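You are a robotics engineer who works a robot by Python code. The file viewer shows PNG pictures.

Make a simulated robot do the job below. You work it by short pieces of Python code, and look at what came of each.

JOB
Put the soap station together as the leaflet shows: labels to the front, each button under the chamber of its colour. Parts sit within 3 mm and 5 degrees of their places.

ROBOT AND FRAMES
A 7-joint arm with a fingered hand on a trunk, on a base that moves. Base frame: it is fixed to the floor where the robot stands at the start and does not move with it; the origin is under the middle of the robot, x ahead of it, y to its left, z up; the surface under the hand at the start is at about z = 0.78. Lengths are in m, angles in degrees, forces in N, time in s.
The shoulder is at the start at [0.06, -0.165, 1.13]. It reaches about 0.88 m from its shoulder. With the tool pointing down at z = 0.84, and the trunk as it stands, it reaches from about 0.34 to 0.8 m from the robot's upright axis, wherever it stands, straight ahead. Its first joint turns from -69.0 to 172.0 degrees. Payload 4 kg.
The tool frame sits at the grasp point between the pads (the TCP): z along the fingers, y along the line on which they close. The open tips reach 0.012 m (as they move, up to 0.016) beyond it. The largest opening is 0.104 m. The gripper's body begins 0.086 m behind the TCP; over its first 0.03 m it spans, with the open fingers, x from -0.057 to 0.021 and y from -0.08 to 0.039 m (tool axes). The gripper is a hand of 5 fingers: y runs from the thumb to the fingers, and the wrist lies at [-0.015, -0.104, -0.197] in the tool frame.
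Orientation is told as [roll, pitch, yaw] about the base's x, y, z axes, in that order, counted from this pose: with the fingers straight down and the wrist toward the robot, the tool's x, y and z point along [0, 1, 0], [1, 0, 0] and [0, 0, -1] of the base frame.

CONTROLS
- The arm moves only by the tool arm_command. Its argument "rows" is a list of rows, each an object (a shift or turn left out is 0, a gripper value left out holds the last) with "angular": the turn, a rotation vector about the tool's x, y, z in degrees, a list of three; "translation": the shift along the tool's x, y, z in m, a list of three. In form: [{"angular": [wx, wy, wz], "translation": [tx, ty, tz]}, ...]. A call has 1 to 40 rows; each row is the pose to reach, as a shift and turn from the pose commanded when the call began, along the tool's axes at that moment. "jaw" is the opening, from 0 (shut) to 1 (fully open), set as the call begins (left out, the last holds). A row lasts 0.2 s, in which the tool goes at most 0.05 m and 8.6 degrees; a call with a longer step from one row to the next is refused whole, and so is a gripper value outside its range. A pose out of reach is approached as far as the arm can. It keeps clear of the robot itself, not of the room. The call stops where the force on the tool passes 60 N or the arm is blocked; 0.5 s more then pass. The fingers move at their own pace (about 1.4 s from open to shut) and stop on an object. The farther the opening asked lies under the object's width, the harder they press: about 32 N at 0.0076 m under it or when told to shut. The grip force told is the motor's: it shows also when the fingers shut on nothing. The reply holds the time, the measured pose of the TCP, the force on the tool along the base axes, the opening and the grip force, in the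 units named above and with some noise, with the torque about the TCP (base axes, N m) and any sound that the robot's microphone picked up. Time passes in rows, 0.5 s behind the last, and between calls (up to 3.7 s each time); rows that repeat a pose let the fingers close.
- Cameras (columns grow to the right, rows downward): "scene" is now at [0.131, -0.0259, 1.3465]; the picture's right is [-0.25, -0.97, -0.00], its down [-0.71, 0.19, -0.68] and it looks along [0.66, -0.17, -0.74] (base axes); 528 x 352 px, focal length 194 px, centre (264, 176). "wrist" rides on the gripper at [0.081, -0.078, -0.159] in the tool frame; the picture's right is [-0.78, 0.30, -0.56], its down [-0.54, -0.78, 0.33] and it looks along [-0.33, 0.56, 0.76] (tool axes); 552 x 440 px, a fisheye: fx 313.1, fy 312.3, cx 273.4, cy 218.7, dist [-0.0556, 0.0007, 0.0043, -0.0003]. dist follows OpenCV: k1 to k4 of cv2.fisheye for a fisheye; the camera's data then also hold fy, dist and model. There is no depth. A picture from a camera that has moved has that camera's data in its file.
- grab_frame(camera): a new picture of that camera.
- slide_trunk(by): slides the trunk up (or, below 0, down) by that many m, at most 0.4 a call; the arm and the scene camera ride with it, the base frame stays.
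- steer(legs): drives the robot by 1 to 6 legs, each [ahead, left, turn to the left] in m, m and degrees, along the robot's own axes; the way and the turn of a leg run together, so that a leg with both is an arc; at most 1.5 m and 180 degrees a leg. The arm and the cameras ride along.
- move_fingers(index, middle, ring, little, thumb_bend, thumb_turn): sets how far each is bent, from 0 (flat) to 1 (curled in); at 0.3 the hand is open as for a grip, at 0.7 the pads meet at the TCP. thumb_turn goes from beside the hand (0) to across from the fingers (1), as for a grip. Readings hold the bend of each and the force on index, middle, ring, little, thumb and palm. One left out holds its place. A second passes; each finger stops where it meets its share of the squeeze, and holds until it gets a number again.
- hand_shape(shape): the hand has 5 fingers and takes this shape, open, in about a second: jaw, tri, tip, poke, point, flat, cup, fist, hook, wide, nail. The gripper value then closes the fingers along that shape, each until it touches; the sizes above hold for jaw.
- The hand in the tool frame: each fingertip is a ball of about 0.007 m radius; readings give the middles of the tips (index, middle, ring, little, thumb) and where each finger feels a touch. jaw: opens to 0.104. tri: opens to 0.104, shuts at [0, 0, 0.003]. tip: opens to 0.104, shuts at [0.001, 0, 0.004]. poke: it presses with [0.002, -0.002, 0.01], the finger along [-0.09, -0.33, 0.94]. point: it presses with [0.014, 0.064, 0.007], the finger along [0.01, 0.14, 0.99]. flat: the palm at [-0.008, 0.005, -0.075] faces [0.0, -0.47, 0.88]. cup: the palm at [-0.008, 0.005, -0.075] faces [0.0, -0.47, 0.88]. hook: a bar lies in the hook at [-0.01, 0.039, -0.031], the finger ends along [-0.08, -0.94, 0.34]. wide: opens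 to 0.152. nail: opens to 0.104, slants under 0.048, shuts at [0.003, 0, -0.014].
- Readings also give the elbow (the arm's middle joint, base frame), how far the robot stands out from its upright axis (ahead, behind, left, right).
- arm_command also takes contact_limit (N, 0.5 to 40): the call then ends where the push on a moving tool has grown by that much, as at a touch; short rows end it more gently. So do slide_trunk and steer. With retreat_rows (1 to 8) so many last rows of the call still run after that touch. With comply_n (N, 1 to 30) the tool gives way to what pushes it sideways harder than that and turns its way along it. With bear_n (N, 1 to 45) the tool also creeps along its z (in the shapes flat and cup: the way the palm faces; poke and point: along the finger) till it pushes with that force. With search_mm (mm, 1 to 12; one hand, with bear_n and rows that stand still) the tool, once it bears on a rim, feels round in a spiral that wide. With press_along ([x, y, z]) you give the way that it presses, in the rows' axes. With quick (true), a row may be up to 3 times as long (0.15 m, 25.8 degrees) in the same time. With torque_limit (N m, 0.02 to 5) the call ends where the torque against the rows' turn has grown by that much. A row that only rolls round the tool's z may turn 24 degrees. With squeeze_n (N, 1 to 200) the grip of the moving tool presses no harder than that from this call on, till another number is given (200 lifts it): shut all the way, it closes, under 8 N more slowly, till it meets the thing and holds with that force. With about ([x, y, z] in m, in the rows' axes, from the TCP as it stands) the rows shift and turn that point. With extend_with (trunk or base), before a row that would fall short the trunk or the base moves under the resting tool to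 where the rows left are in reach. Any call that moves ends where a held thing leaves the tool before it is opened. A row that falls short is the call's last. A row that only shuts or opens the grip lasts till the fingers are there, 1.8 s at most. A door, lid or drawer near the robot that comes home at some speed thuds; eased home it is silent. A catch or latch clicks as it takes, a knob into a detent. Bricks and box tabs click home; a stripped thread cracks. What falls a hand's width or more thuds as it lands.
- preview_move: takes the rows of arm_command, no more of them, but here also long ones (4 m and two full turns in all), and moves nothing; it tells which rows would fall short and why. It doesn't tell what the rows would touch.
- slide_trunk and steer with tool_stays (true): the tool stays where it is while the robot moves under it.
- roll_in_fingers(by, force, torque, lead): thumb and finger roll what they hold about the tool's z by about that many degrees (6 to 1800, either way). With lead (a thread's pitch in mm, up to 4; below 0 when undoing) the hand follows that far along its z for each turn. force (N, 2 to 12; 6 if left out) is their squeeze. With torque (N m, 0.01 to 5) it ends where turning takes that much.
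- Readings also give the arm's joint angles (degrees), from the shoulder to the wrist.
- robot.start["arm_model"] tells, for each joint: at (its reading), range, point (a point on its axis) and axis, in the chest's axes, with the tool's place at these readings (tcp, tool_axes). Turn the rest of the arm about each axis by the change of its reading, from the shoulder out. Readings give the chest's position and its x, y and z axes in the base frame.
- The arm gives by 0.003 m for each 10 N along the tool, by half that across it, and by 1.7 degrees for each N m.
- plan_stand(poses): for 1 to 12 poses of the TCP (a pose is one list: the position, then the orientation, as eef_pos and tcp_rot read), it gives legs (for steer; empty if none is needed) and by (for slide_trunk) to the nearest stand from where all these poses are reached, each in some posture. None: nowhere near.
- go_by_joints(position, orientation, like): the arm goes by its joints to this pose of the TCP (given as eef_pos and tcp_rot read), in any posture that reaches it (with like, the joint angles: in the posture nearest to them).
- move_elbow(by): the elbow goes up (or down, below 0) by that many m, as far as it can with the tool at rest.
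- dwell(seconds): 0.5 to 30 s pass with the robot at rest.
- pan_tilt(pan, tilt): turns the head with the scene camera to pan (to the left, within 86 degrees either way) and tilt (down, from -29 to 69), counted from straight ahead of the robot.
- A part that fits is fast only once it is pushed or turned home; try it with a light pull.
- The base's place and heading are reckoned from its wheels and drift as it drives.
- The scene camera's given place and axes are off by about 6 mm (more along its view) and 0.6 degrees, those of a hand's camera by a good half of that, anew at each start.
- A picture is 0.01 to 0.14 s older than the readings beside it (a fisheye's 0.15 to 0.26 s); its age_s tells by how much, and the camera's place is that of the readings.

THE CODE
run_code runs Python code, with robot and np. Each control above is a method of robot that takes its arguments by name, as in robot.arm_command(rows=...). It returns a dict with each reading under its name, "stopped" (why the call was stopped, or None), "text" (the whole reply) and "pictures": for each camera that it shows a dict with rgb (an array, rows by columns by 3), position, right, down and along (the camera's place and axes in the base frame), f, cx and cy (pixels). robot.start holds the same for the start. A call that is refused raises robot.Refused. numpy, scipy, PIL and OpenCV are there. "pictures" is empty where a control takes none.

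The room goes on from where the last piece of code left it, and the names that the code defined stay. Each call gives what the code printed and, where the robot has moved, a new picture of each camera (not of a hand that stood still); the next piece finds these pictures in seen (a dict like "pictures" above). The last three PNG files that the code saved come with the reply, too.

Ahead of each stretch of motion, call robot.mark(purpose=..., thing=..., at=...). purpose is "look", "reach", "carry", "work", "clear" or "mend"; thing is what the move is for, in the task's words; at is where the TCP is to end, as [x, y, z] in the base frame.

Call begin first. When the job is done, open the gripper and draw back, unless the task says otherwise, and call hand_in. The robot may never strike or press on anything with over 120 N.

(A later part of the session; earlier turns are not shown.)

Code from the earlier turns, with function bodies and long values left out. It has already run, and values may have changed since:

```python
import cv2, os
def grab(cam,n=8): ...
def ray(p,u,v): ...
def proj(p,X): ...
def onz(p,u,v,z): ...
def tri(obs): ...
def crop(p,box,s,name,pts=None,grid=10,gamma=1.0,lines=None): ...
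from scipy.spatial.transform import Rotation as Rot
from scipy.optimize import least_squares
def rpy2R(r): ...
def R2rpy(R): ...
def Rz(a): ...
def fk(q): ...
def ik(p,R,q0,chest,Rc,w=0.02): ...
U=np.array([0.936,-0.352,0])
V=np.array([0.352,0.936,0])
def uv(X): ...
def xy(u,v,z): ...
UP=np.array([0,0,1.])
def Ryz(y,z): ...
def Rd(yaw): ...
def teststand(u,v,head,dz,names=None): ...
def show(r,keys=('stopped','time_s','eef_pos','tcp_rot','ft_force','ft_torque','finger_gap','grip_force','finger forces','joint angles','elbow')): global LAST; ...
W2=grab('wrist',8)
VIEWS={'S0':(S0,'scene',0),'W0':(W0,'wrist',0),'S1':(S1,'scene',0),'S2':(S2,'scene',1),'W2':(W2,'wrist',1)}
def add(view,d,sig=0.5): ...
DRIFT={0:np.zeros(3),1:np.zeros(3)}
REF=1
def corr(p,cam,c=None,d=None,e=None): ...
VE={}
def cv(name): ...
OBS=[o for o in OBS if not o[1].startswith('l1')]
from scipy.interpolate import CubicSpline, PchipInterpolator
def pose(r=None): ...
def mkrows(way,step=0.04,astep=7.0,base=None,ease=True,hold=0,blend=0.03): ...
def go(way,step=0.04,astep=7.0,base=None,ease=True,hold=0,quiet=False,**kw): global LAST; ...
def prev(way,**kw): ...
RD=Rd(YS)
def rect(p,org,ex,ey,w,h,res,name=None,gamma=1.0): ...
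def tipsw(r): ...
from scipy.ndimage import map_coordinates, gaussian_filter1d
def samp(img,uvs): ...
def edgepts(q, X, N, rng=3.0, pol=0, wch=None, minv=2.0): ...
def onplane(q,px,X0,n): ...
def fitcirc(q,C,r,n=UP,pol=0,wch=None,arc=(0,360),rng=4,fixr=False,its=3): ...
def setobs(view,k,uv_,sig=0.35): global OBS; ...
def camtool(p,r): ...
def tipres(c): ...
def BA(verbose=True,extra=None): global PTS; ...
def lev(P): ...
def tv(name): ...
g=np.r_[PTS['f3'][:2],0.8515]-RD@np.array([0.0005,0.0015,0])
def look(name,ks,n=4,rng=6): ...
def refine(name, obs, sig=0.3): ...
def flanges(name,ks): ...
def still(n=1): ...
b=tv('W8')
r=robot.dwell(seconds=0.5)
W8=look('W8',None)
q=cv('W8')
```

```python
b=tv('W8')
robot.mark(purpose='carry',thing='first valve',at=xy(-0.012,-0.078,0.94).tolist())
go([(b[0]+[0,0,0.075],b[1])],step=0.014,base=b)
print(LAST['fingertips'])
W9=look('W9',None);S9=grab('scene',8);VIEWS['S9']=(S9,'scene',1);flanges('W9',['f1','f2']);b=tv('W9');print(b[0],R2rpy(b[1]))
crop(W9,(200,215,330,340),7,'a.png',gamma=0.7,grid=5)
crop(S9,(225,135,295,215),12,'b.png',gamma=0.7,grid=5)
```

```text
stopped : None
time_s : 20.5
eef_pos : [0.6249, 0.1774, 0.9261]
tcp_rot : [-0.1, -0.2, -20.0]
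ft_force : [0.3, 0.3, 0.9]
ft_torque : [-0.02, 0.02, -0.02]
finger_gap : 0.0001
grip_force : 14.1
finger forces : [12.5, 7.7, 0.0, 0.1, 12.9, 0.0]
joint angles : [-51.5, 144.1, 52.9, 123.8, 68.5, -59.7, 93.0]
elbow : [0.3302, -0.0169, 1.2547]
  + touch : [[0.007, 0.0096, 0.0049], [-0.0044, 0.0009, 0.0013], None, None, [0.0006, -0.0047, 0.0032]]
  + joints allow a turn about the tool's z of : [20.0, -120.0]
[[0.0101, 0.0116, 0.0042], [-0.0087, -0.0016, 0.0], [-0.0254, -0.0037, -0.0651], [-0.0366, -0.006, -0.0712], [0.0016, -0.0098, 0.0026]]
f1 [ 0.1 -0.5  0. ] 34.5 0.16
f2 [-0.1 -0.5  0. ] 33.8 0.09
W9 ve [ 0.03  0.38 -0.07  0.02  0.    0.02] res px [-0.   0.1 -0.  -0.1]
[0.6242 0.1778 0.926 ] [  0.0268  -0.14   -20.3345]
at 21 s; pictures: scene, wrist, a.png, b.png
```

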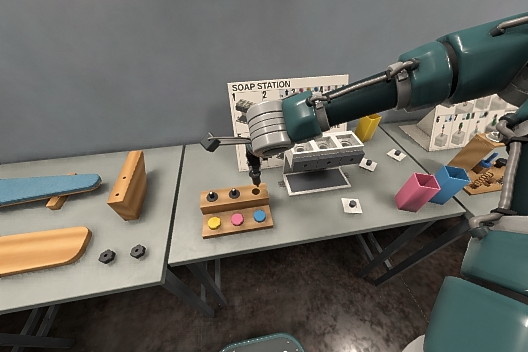

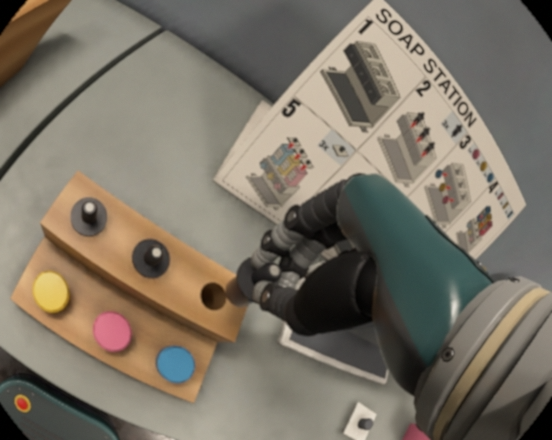

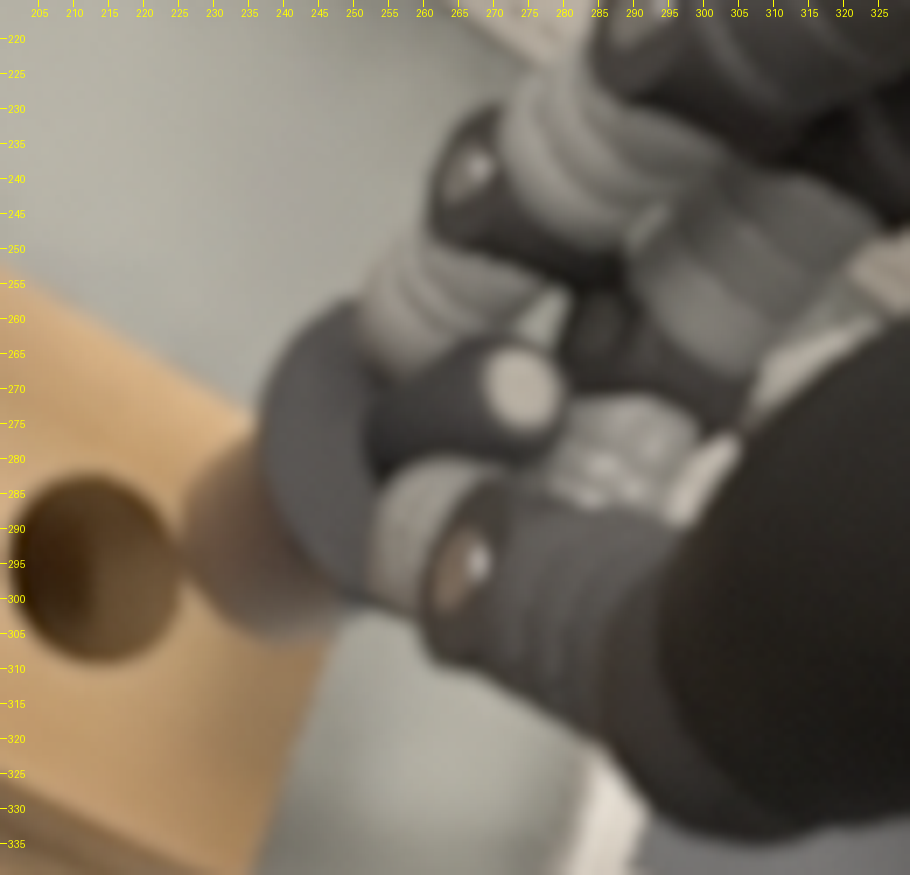

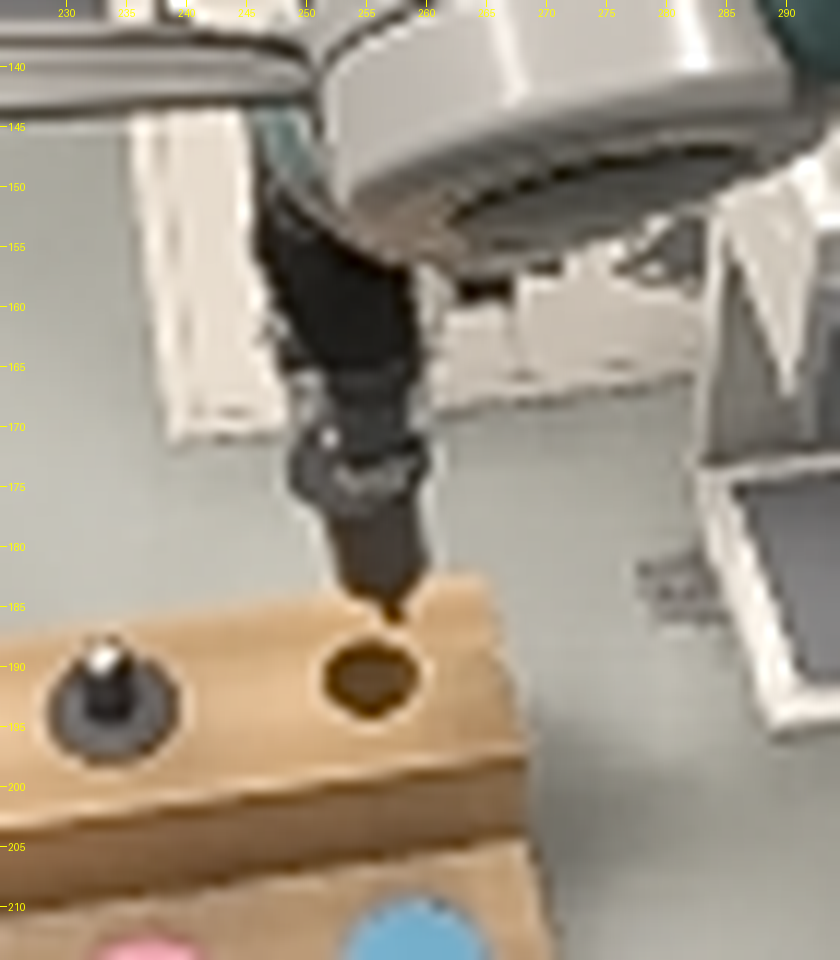

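```python
def circ3(C,n,r,m=120):
    n=n/np.linalg.norm(n);e1=np.cross(n,[0.3,0.9,0.1]);e1/=np.linalg.norm(e1);e2=np.cross(n,e1);t=np.linspace(0,2*np.pi,m+1)
    return C+r*(np.cos(t)[:,None]*e1+np.sin(t)[:,None]*e2)
def dpoly(P,px):
    a=P[:-1][None];d=(P[1:]-P[:-1])[None];w=px[:,None]-a
    t=np.clip((w*d).sum(-1)/(d*d).sum(-1),0,1);D=np.linalg.norm(w-t[...,None]*d,axis=-1).min(1)
    ins=np.array([cv2.pointPolygonTest(P.astype(np.float32),(float(u),float(v)),False) for u,v in px])
    return -D*np.where(ins>=0,1,-1)
def imgedge(q,guess,rng=2.5,wch=None,pol=0):
    # refine a polyline of pixel guesses to the strongest edge
    G=np.array(guess,float);d=np.r_[0,np.cumsum(np.linalg.norm(np.diff(G,axis=0),axis=1))]
    cs=CubicSpline(d,G) if len(G)>2 else (lambda s,nu=0: G[0]+(G[1]-G[0])*(s/d[-1])[:,None] if nu==0 else np.tile(G[1]-G[0],(len(s),1)))
    ss=np.arange(0,d[-1],2.0);a=cs(ss);t=cs(ss,1);t=t/np.linalg.norm(t,axis=1)[:,None];n=np.c_[-t[:,1],t[:,0]]
    s=np.arange(-rng-2,rng+2.01,0.1)
    prof=np.mean([samp(q['rgb'].astype(float),a[:,None]+s[None,:,None]*n[:,None]+k*t[:,None]) for k in(-.7,0,.7)],0)
    g=gaussian_filter1d(prof,6,axis=1,order=1)*10
    Gd=abs(g@np.array(wch,float)) if wch is not None else np.linalg.norm(g,axis=-1)
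    m=abs(s)<=rng;i=Gd[:,m].argmax(1)
    return a+s[m][i][:,None]*n
q=cv('W9');qs=cv('S9');tp,tR=tv('W9')
fl=imgedge(q,[(249.5,257.3),(242,262),(237.5,270),(236.5,279),(239,288),(243,295)],1.5)
bd=imgedge(q,[(226,285),(225.5,292),(228,298.5),(233,303.5),(240,306)],1.5)
def vmodel(x):
    T_=tp+tR@x[:3]/1000;ax=tR@np.array([np.radians(x[3]),np.radians(x[4]),1]);return T_,ax/np.linalg.norm(ax)
def f(x):
    T_,ax=vmodel(x)
    return np.r_[(proj(q,T_)-[274.07,269.9])/.3,dpoly(proj(q,circ3(T_+ax*.0215,ax,.0172)),fl)/.6,dpoly(proj(q,circ3(T_+ax*x[5]/1000,ax,x[6]/1000)),bd)/.6,
      (proj(qs,T_+ax*.0215)+x[8:10]-[254.3,172.8])/.3,(proj(qs,T_+ax*x[5]/1000)+x[8:10]-[256.3,181.3])/[.3,.7],(proj(qs,T_+ax*x[7]/1000)+x[8:10]-[257.5,185.7])/[.3,.5],x[8:10]/.5,(x[2]+5.2)/0.7,(x[6]-11)/.7]
s=least_squares(f,[3,2,-5,0,0,55,11,68,0,0]);print(s.x.round(1),s.fun.round(1));print(np.sqrt(np.diag(np.linalg.inv(s.jac.T@s.jac))).round(1))
T_,ax=vmodel(s.x);VX=s.x
crop(W9,(200,215,330,340),7,'a.png',gamma=0.7,grid=5,pts=np.r_[fl,bd],lines=[proj(q,circ3(T_+ax*.0215,ax,.0172)),proj(q,circ3(T_+ax*s.x[5]/1000,ax,s.x[6]/1000)),proj(q,circ3(T_,ax,.006))])
C,r,px,e=fitcirc(q,np.r_[PTS['f3'][:2],0.834],0.012,pol=1);print('rack hole',uv(C),r*2,e)
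for v,ks in(('W3',['bore1']),('W2',['bore1','bore2','bore3'])):
    for k in ks:
        C,r,px,e=fitcirc(cv(v),np.r_[PTS[k][:2],0.925],0.012,pol=1,rng=2);print(v,k,uv(C),r*2,e)
im=rect(cv('W2'),xy(0.05,0.12,0.9415),-V,-U,0.26,0.11,0.00025,'b.png')
```

```text
[ 2.8  5.4 -4.8 -7.5 -2.1 60.6 11.5 77.1 -0.8 -0.5] [ 0.9 -0.4 -0.7 -0.6 -1.  -0.9 -0.8 -0.6 -0.6 -0.4 -0.1  0.3  0.6  0.7
  1.   1.8  2.4  2.5 -1.5 -1.1 -1.2 -1.6 -1.7 -1.6 -1.2  0.3 -0.3 -1.2
  1.9  1.5 -0.7 -0.7 -0.2 -0.2  0.   0.2  0.2  0.2  0.1 -0.6  0.2  0.1
  0.9  1.1 -0.2  0.1 -1.6 -1.   0.6  0.8]
[0.3 0.4 0.6 0.6 0.8 1.8 0.4 2.6 0.2 0.3]
rack hole [-0.0737  0.2131  0.834 ] 0.024688102215712212 0.08905002100206527
W3 bore1 [-0.0128  0.0662  0.925 ] 0.02427425823953495 0.10945141691215632
W2 bore1 [-0.0136  0.0658  0.925 ] 0.02348642757604329 0.16745878206724196
W2 bore2 [-0.0131 -0.006   0.925 ] 0.023134360760801363 0.1769949797641983
W2 bore3 [-0.0129 -0.0776  0.925 ] 0.023520867206075432 0.15255156969156936
at 21 s; pictures: a.png, b.png
```

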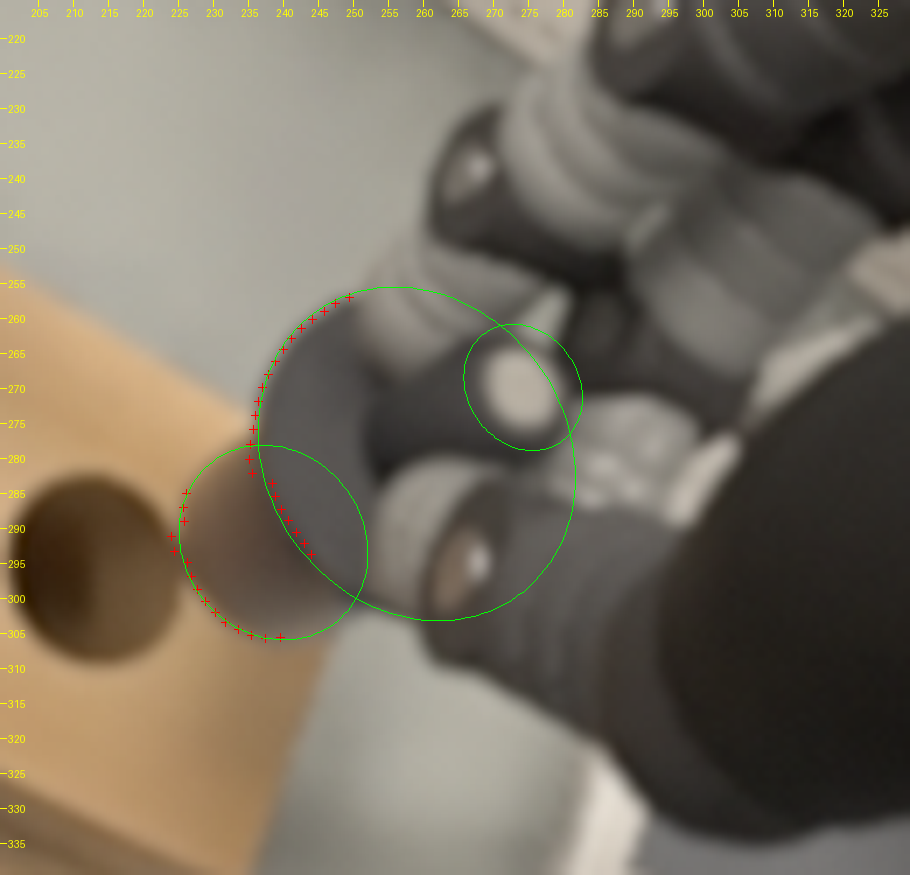

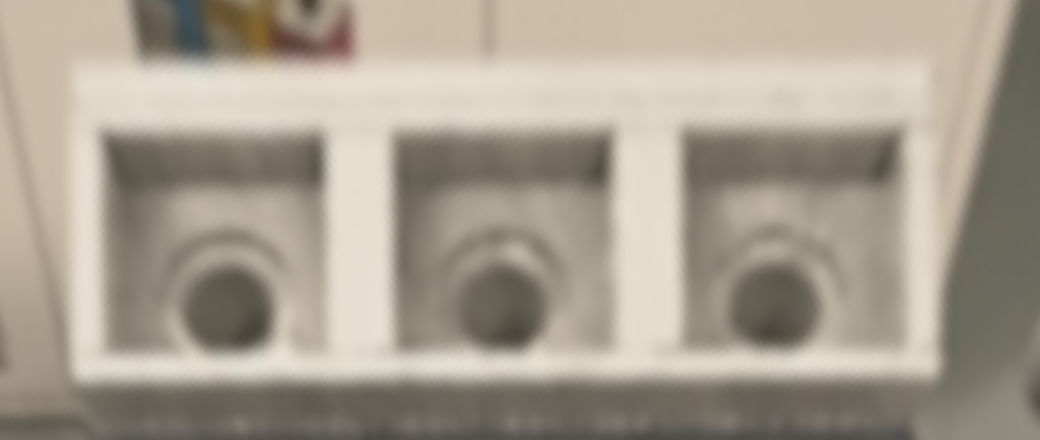

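```python
def align(a,b):
    a=np.array(a,float)/np.linalg.norm(a);b=np.array(b,float)/np.linalg.norm(b);c=np.cross(a,b);s=np.linalg.norm(c)
    return Rot.from_rotvec(c/max(s,1e-9)*np.arctan2(s,a@b)).as_matrix()
axt=np.array([np.radians(VX[3]),np.radians(VX[4]),1]);axt/=np.linalg.norm(axt)
RV=RD@align(axt,[0,0,1]);captool=VX[:3]/1000
def vpose(u,v,zcap,R=None): R=RV if R is None else R; return (xy(u,v,zcap)-R@captool,R)
way=[(xy(-0.06,0.17,1.03),RV),vpose(-0.012,-0.02,1.04),vpose(-0.011,-0.078,1.03)]
prev(way,base=b)
go(way,base=b)
W10=look('W10',None);S10=grab('scene',8);VIEWS['S10']=(S10,'scene',1)
q=cv('W10');print(tv('W10')[0],R2rpy(tv('W10')[1]),way[-1][0],R2rpy(RV))
crop(W10,(60,130,330,370),4,'a.png',gamma=1,pts=proj(q,np.array([PTS[k] for k in ['bore1','bore2','bore3','p1BL','p1BR','p1FL','p1FR','topFL','topBL','hole1','hole2']])))
crop(S10,(290,100,380,190),11,'b.png',gamma=0.8,grid=5)
```

```text
every row is in reach
fingertips at the last pose, as now bent (base frame): [[0.593, -0.111, 1.023], [0.573, -0.124, 1.024], [0.56, -0.145, 1.088], [0.554, -0.156, 1.091], [0.57, -0.112, 1.023]]
stopped : None
time_s : 23.1
eef_pos : [0.5782, -0.1176, 1.0242]
tcp_rot : [7.3, -2.4, -20.5]
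ft_force : [0.8, -0.1, -0.2]
ft_torque : [0.02, 0.01, 0.0]
finger_gap : 0.0
grip_force : 14.2
finger forces : [11.0, 0.0, 0.0, 0.1, 12.1, 0.0]
joint angles : [-40.2, 106.7, 51.6, 97.7, 95.2, -59.1, 24.9]
elbow : [0.1399, -0.0911, 1.1665]
  + touch : [[0.0075, 0.0078, 0.0051], None, None, None, [0.0014, -0.0043, 0.0033]]
  + joints allow a turn about the tool's z of : [140.0, -110.0]
[ 0.5767 -0.116   1.0244] [  7.304   -2.2808 -20.6815] [ 0.5766 -0.1163  1.0247] [  7.4726  -2.1288 -20.739 ]
at 23 s; pictures: scene, wrist, a.png, b.png
```

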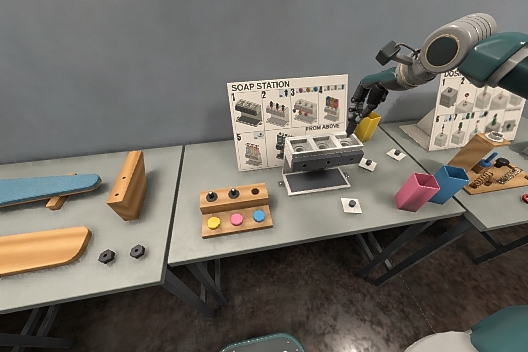

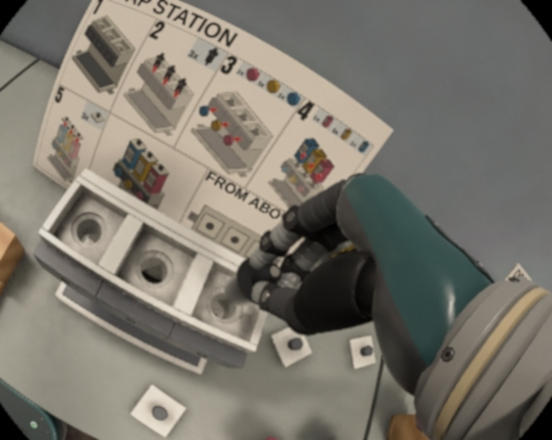

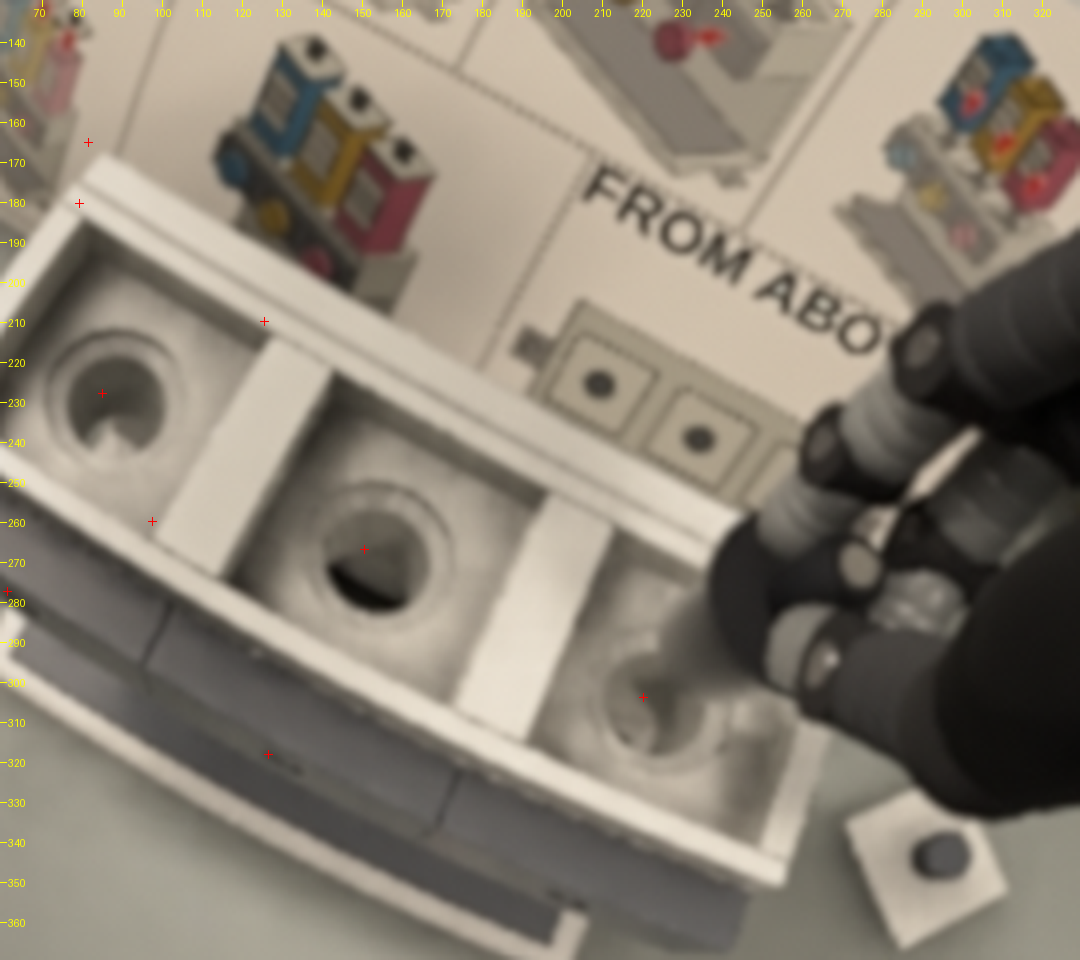

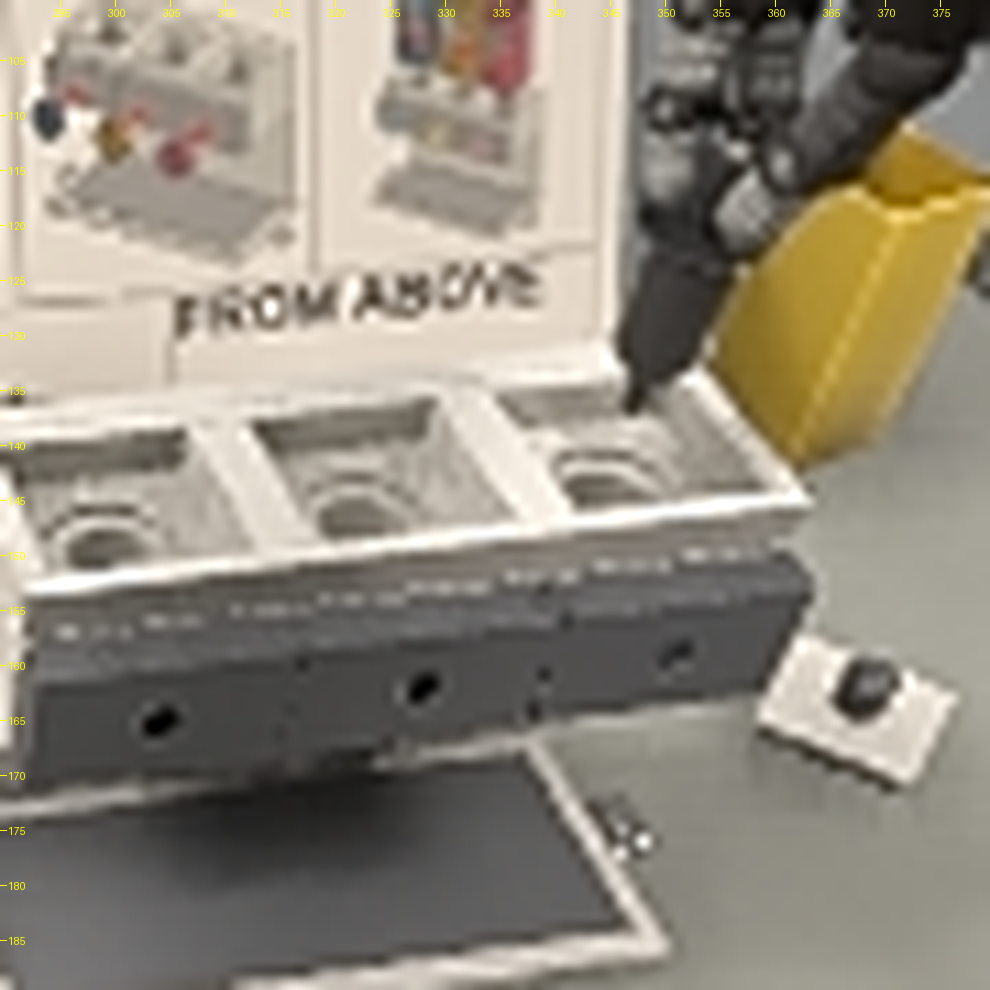

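```python
def fitline(q,A,B,N,n=UP,pol=0,wch=None,rng=3,m=(0.12,0.88),its=2,minv=2.0):
    A=np.array(A,float);B=np.array(B,float);N=np.array(N,float)
    for it in range(its):
        t=np.linspace(m[0],m[1],18);X=A+t[:,None]*(B-A)
        px=edgepts(q,X,np.tile(N,(len(t),1)),rng if it==0 else 1.5,pol,wch,minv)
        if len(px)<5: return A,B,px,9
        Y=onplane(q,px,A,n)-A;L=np.linalg.norm(B-A);tt=Y@(B-A)/L**2;dd=Y@N*1000
        s=least_squares(lambda x:x[0]*(1-tt)+x[1]*tt-dd,[np.median(dd)]*2,loss='cauchy',f_scale=0.25)
        A=A+N*s.x[0]/1000;B=B+N*s.x[1]/1000
    return A,B,px,np.median(abs(s.fun))
def isect(L1,L2):
    a,b=L1[0],L1[1];c,d=L2[0],L2[1];t=np.linalg.lstsq(np.c_[b-a,c-d],c-a,rcond=None)[0];return a+t[0]*(b-a)
def fitrect(q,C,eu,ev,hu,hv,pol=0,wch=None,rng=3,ms={}):
    c={'BL':C+hu*eu+hv*ev,'BR':C+hu*eu-hv*ev,'FR':C-hu*eu-hv*ev,'FL':C-hu*eu+hv*ev}
    L={k:fitline(q,c[a],c[b],N,pol=pol,wch=wch,rng=rng,m=ms.get(k,(.12,.88))) for k,a,b,N in(('B','BL','BR',eu),('R','BR','FR',-ev),('F','FR','FL',-eu),('L','FL','BL',ev))}
    return {k:isect(L[k[0]],L[k[1]]) for k in c},np.concatenate([l[2] for l in L.values()]),[round(l[3],2) for l in L.values()]
refine('W10',[(PTS['bore1'],(88.3,230.5)),(PTS['bore2'],(153.5,269.5))],1.0)
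PV=[0.0662,-0.0058,-0.0778];PU=-0.0112;ZT=0.9415
dbg={}
for v,ps in(('W10',[1,2]),('W2',[1,2,3]),('W3',[1])):
    q=cv(v);dbg[v]=[]
    for i in ps:
        c,px,e=fitrect(q,xy(PU,PV[i-1],ZT),U,V,.0275,.0278,pol=1,rng=4 if v=='W10' else 2.2);dbg[v]+=list(px)
        print(v,i,{k:uv(x)[:2] for k,x in c.items()},e)
        for k,x in c.items(): setobs(v,f'p{i}{k}',proj(q,x),0.45)
for v,ps in(('W10',[1,2,3]),('W2',[1,2,3]),('W3',[1])):
    q=cv(v)
    for i in ps:
        C,r,px,e=fitcirc(q,xy(-0.012,PV[i-1],0.923),0.012,pol=1,rng=3.5 if v=='W10' else 2);print(v,i,uv(C),r*2,e);dbg[v]+=list(px);setobs(v,f'bore{i}',proj(q,C),0.35 if (v,i)!=('W10',3) else 0.8)
crop(W10,(30,160,280,370),4,'a.png',pts=dbg['W10'])
crop(W2,(130,70,290,200),6,'b.png',pts=dbg['W2'])
```

```text
W10 ve [ 0.87  1.8   0.34  0.1  -0.07  0.03] res px [-1.1 -0.7 -0.7 -0.8]
W10 1 {'BL': array([0.015 , 0.0944]), 'BR': array([0.0172, 0.0379]), 'FR': array([-0.0408,  0.0359]), 'FL': array([-0.0402,  0.0928])} [np.float64(0.01), np.float64(0.1), np.float64(0.17), np.float64(0.01)]
W10 2 {'BL': array([0.0163, 0.0221]), 'BR': array([ 0.0163, -0.0336]), 'FR': array([-0.0397, -0.0355]), 'FL': array([-0.0401,  0.0207])} [np.float64(0.1), np.float64(0.15), np.float64(0.16), np.float64(0.08)]
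W2 1 {'BL': array([0.0165, 0.0946]), 'BR': array([0.0165, 0.0389]), 'FR': array([-0.0371,  0.0367]), 'FL': array([-0.0403,  0.0939])} [np.float64(0.02), np.float64(0.03), np.float64(0.44), np.float64(0.11)]
W2 2 {'BL': array([0.0169, 0.022 ]), 'BR': array([ 0.0173, -0.0327]), 'FR': array([-0.0375, -0.0358]), 'FL': array([-0.0382,  0.0215])} [np.float64(0.01), np.float64(0.14), np.float64(0.23), np.float64(0.02)]
W2 3 {'BL': array([ 0.0175, -0.0499]), 'BR': array([ 0.0174, -0.1057]), 'FR': array([-0.0374, -0.1078]), 'FL': array([-0.0363, -0.0507])} [np.float64(0.02), np.float64(0.14), np.float64(0.21), np.float64(0.04)]
W3 1 {'BL': array([0.0174, 0.0939]), 'BR': array([0.0185, 0.0379]), 'FR': array([-0.0377,  0.0357]), 'FL': array([-0.0372,  0.0933])} [np.float64(0.03), np.float64(0.06), np.float64(0.23), np.float64(0.03)]
W10 1 [-0.0127  0.065   0.923 ] 0.02492278449139551 0.10123476474589488
W10 2 [-0.0118 -0.0069  0.923 ] 0.024463469865568296 0.08021185231754036
W10 3 [-0.0115 -0.0786  0.923 ] 0.024918926362378805 0.10132656456142364
W2 1 [-0.0119  0.0662  0.923 ] 0.023621563376943513 0.16701174757897164
W2 2 [-0.0114 -0.006   0.923 ] 0.023266201175453572 0.17564083208054093
W2 3 [-0.0112 -0.0781  0.923 ] 0.023662896346923513 0.1517653245919206
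W3 1 [-0.0112  0.0658  0.923 ] 0.024479058149157705 0.11000122799398948
at 23 s; pictures: a.png, b.png
```

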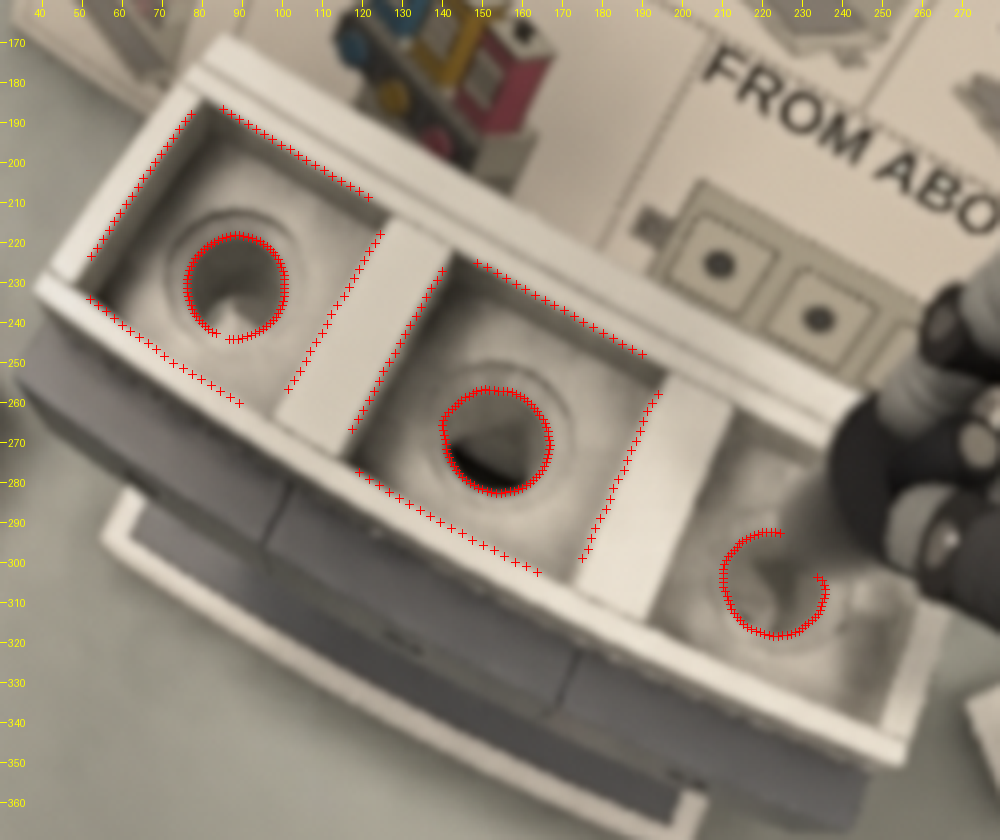

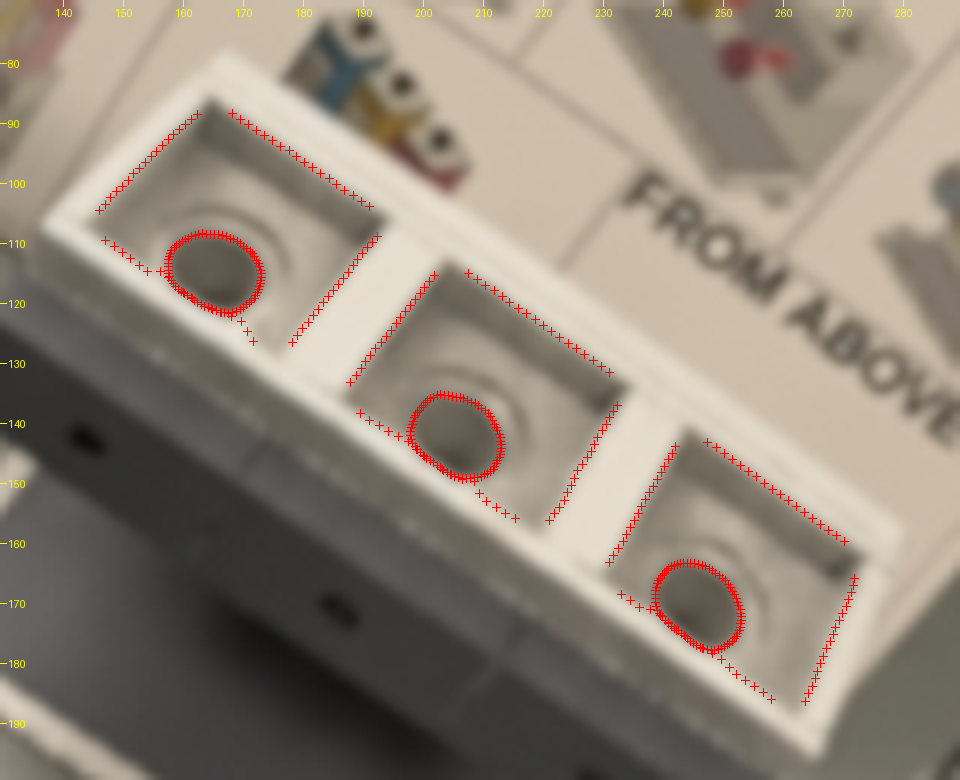

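```python
OBS=[o for o in OBS if not(o[0] in('W2','W3') and o[1][0]=='p' and o[1][2:] in('FL','FR')) and not(o[0]=='W0' and o[1]=='topBL')]
add('W10',{'topFL':(37.5,231.3),'topFR':(255.5,350.8),'topBL':(85,167)},0.7)
add('S10',{'hole1':(304,165),'hole2':(328,161.9),'hole3':(351,158.9),'topFR':(363.2,145.2)},0.4)
def lev(P):
    r=[(P['f1'][2]-P['f3'][2])/3e-4,(P['f2'][2]-P['f3'][2])/3e-4,(P['hole1'][2]-P['hole3'][2])/3e-4,(P['hole2'][2]-P['hole3'][2])/3e-4,(P['by'][2]-P['bb'][2])/4e-4,(P['bp'][2]-P['bb'][2])/4e-4]
    r+=[(P[k][2]-P['bore2'][2])/2e-4 for k in('bore1','bore3')]+[(P[k][2]-P['p1BR'][2])/2e-4 for k in('p1BL','p2BL','p2BR')]
    return np.array(r)
BA(['f1','f2','f3','bb','bore1','bore2','bore3','hole1','hole2','hole3','p1BL','p1BR','p2BL','p2BR','topFL','topFR'],lev)
def fitvalve(name,capg,flg,bdg,sname=None,sobs=None,x0=None):
    q=cv(name);tp,tR=tv(name)
    Cc,rc,px,e=fitcirc(q,onplane(q,[capg],tp+tR@[0,0,-.005],tR[:,2])[0],0.0034,n=-tR[:,2],pol=-1,rng=2.5);cap=proj(q,Cc)
    fl=imgedge(q,flg,2);bd=imgedge(q,bdg,2)
    def vm(x):
        ax=tR@np.array([np.radians(x[3]),np.radians(x[4]),1]);return tp+tR@x[:3]/1000,ax/np.linalg.norm(ax)
    def f(x):
        T_,ax=vm(x)
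        r=[(proj(q,T_)-cap)/.3,dpoly(proj(q,circ3(T_+ax*.0215,ax,.0172)),fl)/.8,dpoly(proj(q,circ3(T_+ax*x[5]/1000,ax,x[6]/1000)),bd)/.8,[(x[2]+5.)/1.0,(x[6]-11)/.3,(x[5]-VL[0])/VL[2],(x[7]-VL[1])/VL[2]],x[8:10]/.5]
        if sname:
            qs=cv(sname);r+=[(proj(qs,T_+ax*.0215)+x[8:10]-sobs[0])/.4,(proj(qs,T_+ax*x[7]/1000)+x[8:10]-sobs[1])/.4]
        return np.concatenate(r)
    s=least_squares(f,VX if x0 is None else x0,loss='soft_l1');T_,ax=vm(s.x)
    print('cap px',cap,'fit',s.x.round(1),'res',s.fun.round(1)[[0,1,-4,-3,-2,-1]]);print('cap',uv(T_),'bodyend',uv(T_+ax*s.x[5]/1000),'tip',uv(T_+ax*s.x[7]/1000))
    crop(q,(200,235,310,330),8,'a.png',gamma=0.7,grid=5,pts=np.r_[fl,bd],lines=[proj(q,circ3(T_+ax*.0215,ax,.0172)),proj(q,circ3(T_+ax*s.x[5]/1000,ax,s.x[6]/1000)),proj(q,circ3(T_,ax,.006))])
    return s.x,T_,ax
VL=(58,73,4)
vx,T_,ax=fitvalve('W10',(274,270.5),[(247,258),(241,263),(237,271),(236.3,279),(238.5,287)],[(232,278.5),(226.5,284),(224.5,291),(227,298),(233,303)],'S10',[(351.8,119.7),(346.8,136.3)])
```

```text
cal {'scene': array([ 7.307 ,  2.3916,  6.7316, -0.1474,  0.225 , -0.0288]), 'wrist': array([-0.3231, -2.8355, -3.3243,  0.031 ,  0.1554,  0.2587])} {0: array([ 1.6649,  2.2938, -0.06  ]), 1: array([0., 0., 0.])} 
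sd [1.63 1.71 1.63 0.15 0.15 0.12 0.55 0.66 1.66 0.14 0.12 0.1  1.21 1.3
 0.15] 
tips [-0.8 -0.7 -0.1 -1.7  0.8  1.1  1.1  1.2 -0.6 -0.2  1.   1.1 -0.7  0.6]
S0 rms 0.16 ve [ 0.13  0.25 -0.02  0.04 -0.01  0.04] []
S1 rms 0.19 ve [ 0.09  0.08  0.    0.03 -0.01 -0.  ] []
S10 rms 0.14 ve [-0.12 -0.11  0.02 -0.02  0.01 -0.02] []
S2 rms 0.13 ve [-0.21 -0.11 -0.12 -0.01  0.04 -0.02] []
W0 rms 0.22 ve [-0.22 -0.34 -0.1  -0.06  0.02  0.  ] []
W10 rms 0.16 ve [ 0.76  1.27  0.31  0.09 -0.07  0.01] []
W2 rms 0.22 ve [-0.1  -0.1   0.33 -0.04 -0.    0.02] []
W3 rms 0.17 ve [-0.42 -0.27 -0.3   0.02  0.04 -0.05] []
W4 rms 0.15 ve [ 1.22 -0.11  0.46 -0.01 -0.08  0.01] []
W5 rms 0.09 ve [-0.2  -1.02  0.12 -0.05  0.01 -0.04] []
W7 rms 0.1 ve [-1.37  0.42 -0.54  0.03  0.07  0.01] []
W8 rms 0.15 ve [ 0.1   0.33 -0.33  0.02  0.    0.01] []
W9 rms 0.06 ve [ 0.33 -0.13  0.15 -0.01 -0.03  0.  ] []
bb [0.5621 0.202  0.8089] [-0.1419  0.2127  0.8089] [0.8 1.1 1.8]
bore1 [0.6317 0.0174 0.923 ] [-0.0117  0.0644  0.923 ] [1.  1.1 1.7]
bore2 [ 0.6068 -0.0501  0.923 ] [-0.0113 -0.0076  0.923 ] [1.  1.2 1.7]
bore3 [ 0.5815 -0.1173  0.923 ] [-0.0113 -0.0793  0.923 ] [1.1 1.4 1.7]
f1 [0.6725 0.2989 0.8357] [-0.0726  0.3422  0.8357] [0.9 1.  1.7]
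f2 [0.6498 0.2378 0.8356] [-0.0723  0.2771  0.8356] [0.8 1.  1.7]
f3 [0.6271 0.177  0.8356] [-0.0722  0.2122  0.8356] [0.8 1.1 1.7]
hole1 [0.5848 0.0352 0.9087] [-0.0619  0.0645  0.9087] [1.  1.2 1.8]
hole2 [ 0.5595 -0.0325  0.9087] [-0.0618 -0.0077  0.9087] [1.1 1.3 1.8]
hole3 [ 0.5341 -0.1001  0.9087] [-0.0617 -0.0799  0.9087] [1.1 1.4 1.8]
p1BL [0.6675 0.0342 0.9423] [0.0158 0.0927 0.9423] [1.2 1.2 1.7]
p1BR [ 0.6491 -0.0185  0.9423] [0.0172 0.0369 0.9423] [1.1 1.2 1.7]
p2BL [ 0.6428 -0.0333  0.9423] [0.0165 0.0208 0.9423] [1.1 1.2 1.8]
p2BR [ 0.6232 -0.0849  0.9423] [ 0.0163 -0.0343  0.9423] [1.1 1.3 1.8]
topFL [0.6138 0.0628 0.9406] [-0.0445  0.1006  0.9406] [1.1 1.1 1.8]
topFR [ 0.5381 -0.1398  0.9428] [-0.044  -0.1157  0.9428] [1.  1.4 1.8]
cap px [274.3777 270.9681] fit [ 2.4  4.8 -4.7 -6.8 -1.5 61.5 11.1 75.2 -0.1 -0.2] res [ 0.4  0.1  2.2  1.1 -1.2 -0.5]
cap [-0.0113 -0.0762  1.0298] bodyend [-0.0104 -0.0756  0.9682] tip [-0.0102 -0.0754  0.9546]
at 23 s; pictures: a.png
```

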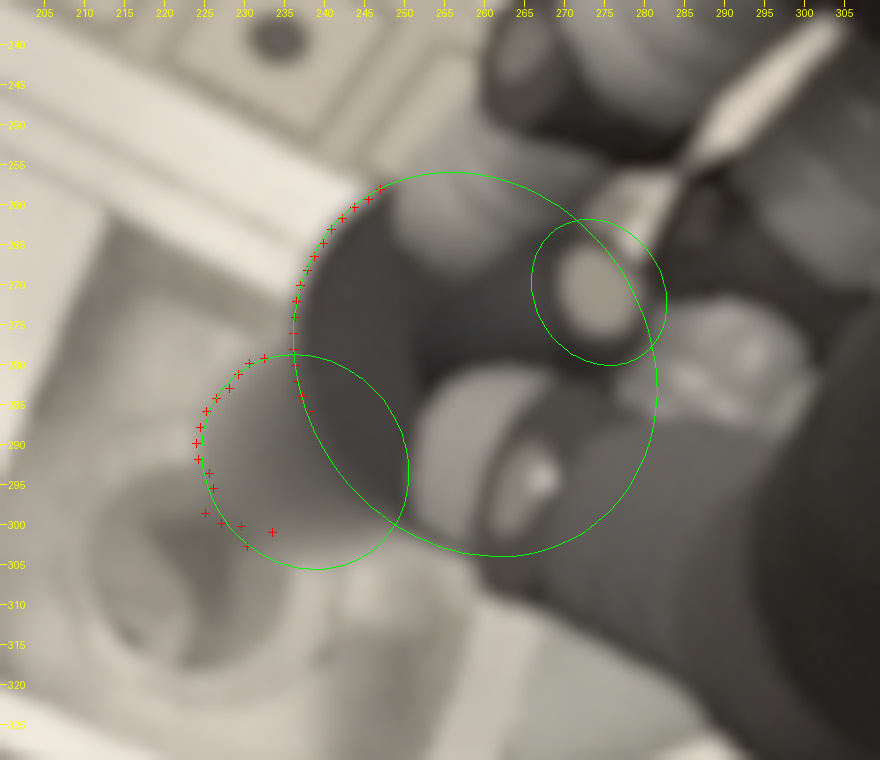

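```python
b=tv('W10');be=T_+ax*vx[5]/1000
d=np.r_[PTS['bore3'][:2]-be[:2],0]
go([(b[0]+d+[0,0,-0.016],b[1]),(b[0]+d+[0,0,-0.039],b[1])],step=0.008,base=b,contact_limit=4)
def bores(name,ks,arcs={}):
    o=[]
    for k in ks:
        q=cv(name);C,r,px,e=fitcirc(q,PTS[k],0.0122,pol=1,rng=5,arc=arcs.get(k,(0,360)));o.append((PTS[k],proj(q,C)));setobs(name,k,proj(q,C))
        print(k,((C-PTS[k])*1000).round(1),round(r*2000,1),round(e,2))
    refine(name,o)
W11=look('W11',None);S11=grab('scene',8);VIEWS['S11']=(S11,'scene',1);bores('W11',['bore1','bore2'])
vx,T_,ax=fitvalve('W11',(274,270.5),[(247,258),(241,263),(237,271),(236.3,279),(238.5,287)],[(232,278.5),(226.5,284),(224.5,291),(227,298),(233,303)],x0=vx)
q=cv('W11');crop(q,(200,235,310,330),8,'b.png',gamma=0.8,grid=5,lines=[proj(q,circ3(PTS['bore3'],UP,.0122))])
crop(S11,(325,110,375,165),14,'c.png',gamma=0.8,grid=5,lines=[proj(cv('S11'),circ3(PTS['bore3'],UP,.0122))])
```

```text
stopped : None
time_s : 25.3
eef_pos : [0.5773, -0.1194, 0.9851]
tcp_rot : [7.2, -2.3, -20.6]
ft_force : [-0.9, -0.1, -0.4]
ft_torque : [0.0, -0.04, 0.0]
finger_gap : 0.0
grip_force : 14.0
finger forces : [12.1, 0.1, 0.1, 0.0, 12.7, 0.1]
joint angles : [-42.6, 104.9, 48.8, 99.6, 92.3, -54.4, 25.7]
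elbow : [0.137, -0.0933, 1.1572]
  + touch : [[0.0079, 0.0067, 0.0038], None, None, None, [0.0012, -0.0044, 0.0031]]
  + joints allow a turn about the tool's z of : [160.0, -130.0]
bore1 [0.4 0.3 0. ] 24.7 0.09
bore2 [0.5 0.8 0. ] 24.7 0.08
W11 ve [-0.53 -0.45  0.38 -0.02  0.02 -0.01] res px [-0.2 -0.1  0.2  0.1]
cap px [274.4426 271.9383] fit [ 2.3  4.2 -4.9 -6.3  0.3 64.7 11.  73.   0.   0. ] res [ 0.2 -0.3  1.7  0.   0.   0. ]
cap [-0.0128 -0.0824  0.99  ] bodyend [-0.01   -0.0813  0.9254] tip [-0.0097 -0.0812  0.9171]
at 25 s; pictures: scene, wrist, a.png, b.png, c.png
```

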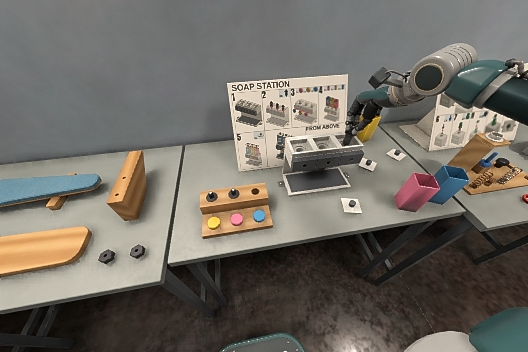

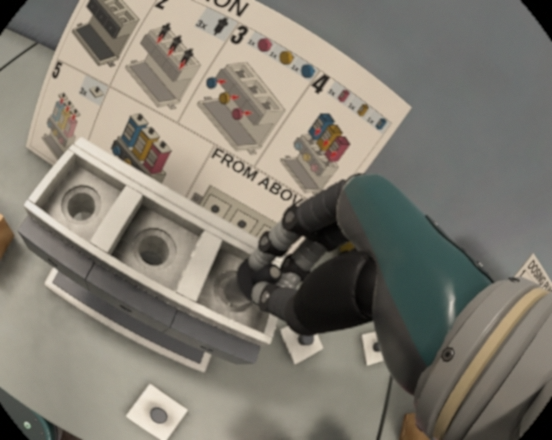

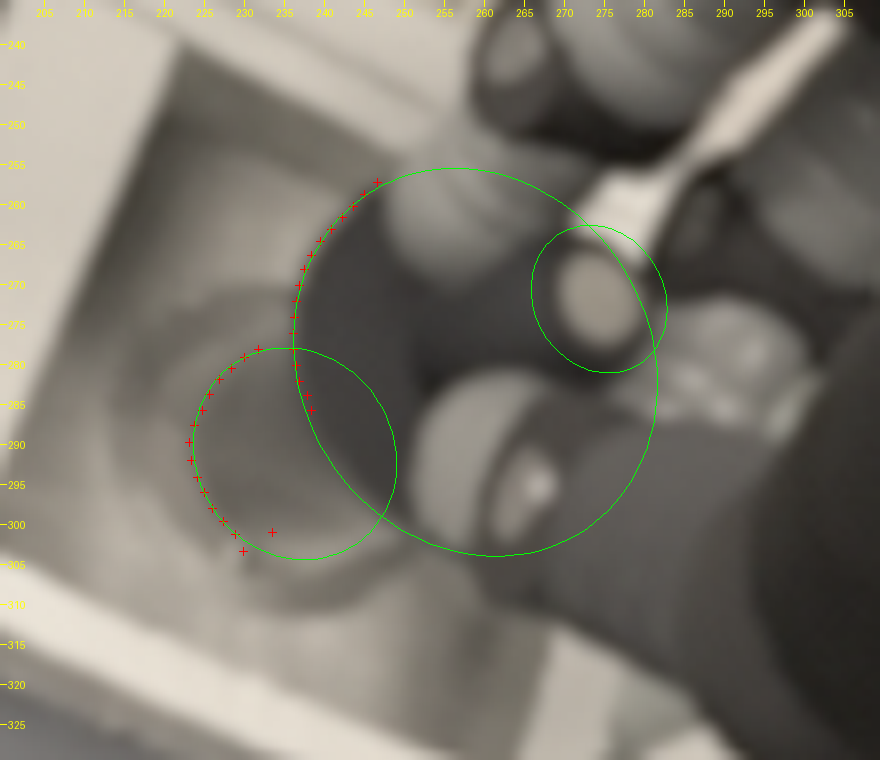

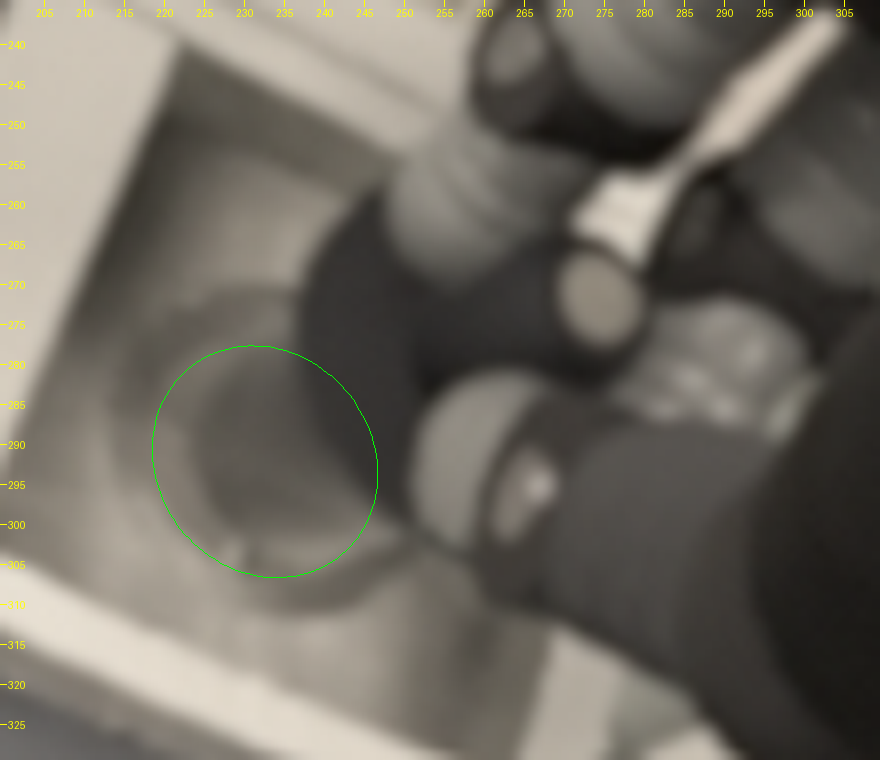

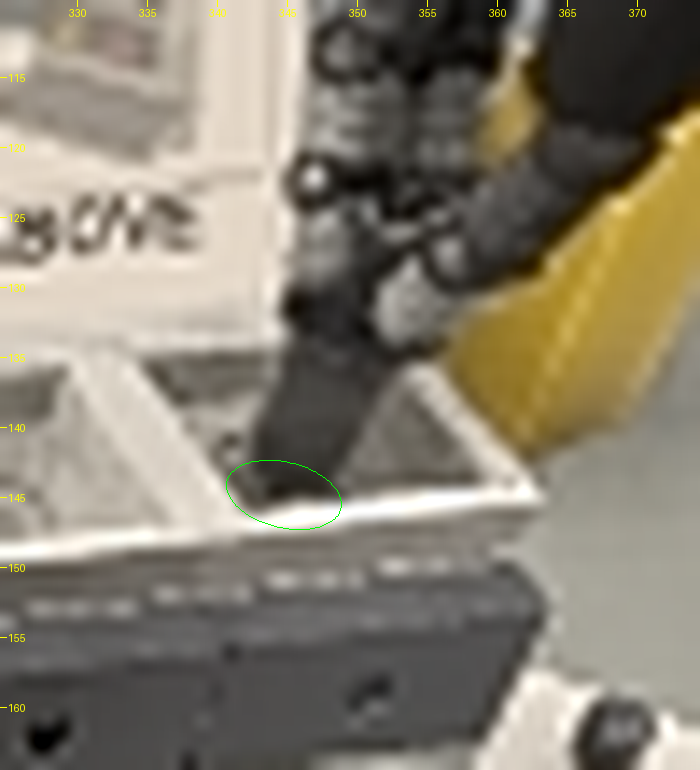

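```python
b=tv('W11');d=0.0016*V+0.0002*U
go([(b[0]+d+[0,0,-0.002],b[1]),(b[0]+d+0.0008*V+0.001*U+[0,0,-0.048],b[1])],step=0.005,base=b,contact_limit=4)
print(LAST['fingertips'])
W12=look('W12',None);bores('W12',['bore1','bore2']);b=tv('W12');print(uv(b[0]))
q=cv('W12');crop(q,(200,235,310,330),8,'b.png',gamma=0.8,grid=5,lines=[proj(q,circ3(PTS['bore3'],UP,.0122)),proj(q,circ3(PTS['bore3']+[0,0,.003],UP,.018))])
```

```text
stopped : stopped in row 12: the force on the tool changed by as much as was asked; the commanded pose now lies on the row's line, as far along as the tool got
time_s : 28.6
eef_pos : [0.5787, -0.1186, 0.9426]
tcp_rot : [7.3, -2.5, -20.4]
ft_force : [0.5, -0.1, 3.0]
ft_torque : [-0.04, -0.04, -0.01]
finger_gap : 0.0
grip_force : 20.0
finger forces : [15.0, 1.3, 0.1, 0.0, 15.9, 0.0]
joint angles : [-45.9, 104.4, 45.6, 101.0, 88.9, -48.1, 27.7]
elbow : [0.1388, -0.0926, 1.1484]
  + touch : [[0.0041, 0.0085, 0.0041], [-0.0037, 0.0028, -0.005], None, None, [0.0031, -0.005, 0.0028]]
  + joints allow a turn about the tool's z of : [170.0, -110.0]
  + stopped in row 12 : the force on the tool changed by as much as was asked; the commanded pose now lies on the row's line, as far along as the tool got
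[[0.0054, 0.0133, 0.0045], [-0.0097, -0.0066, -0.0016], [-0.0254, -0.0037, -0.0651], [-0.0366, -0.006, -0.0712], [0.0058, -0.0085, 0.0023]]
bore1 [1.2 0.5 0. ] 24.9 0.07
bore2 [1.2 0.6 0. ] 25.0 0.07
W12 ve [-0.99 -0.47 -0.01 -0.02  0.04 -0.01] res px [-0.1 -0.   0.1  0.1]
[-0.0147 -0.0817  0.9411]
at 29 s; pictures: scene, wrist, b.png
```

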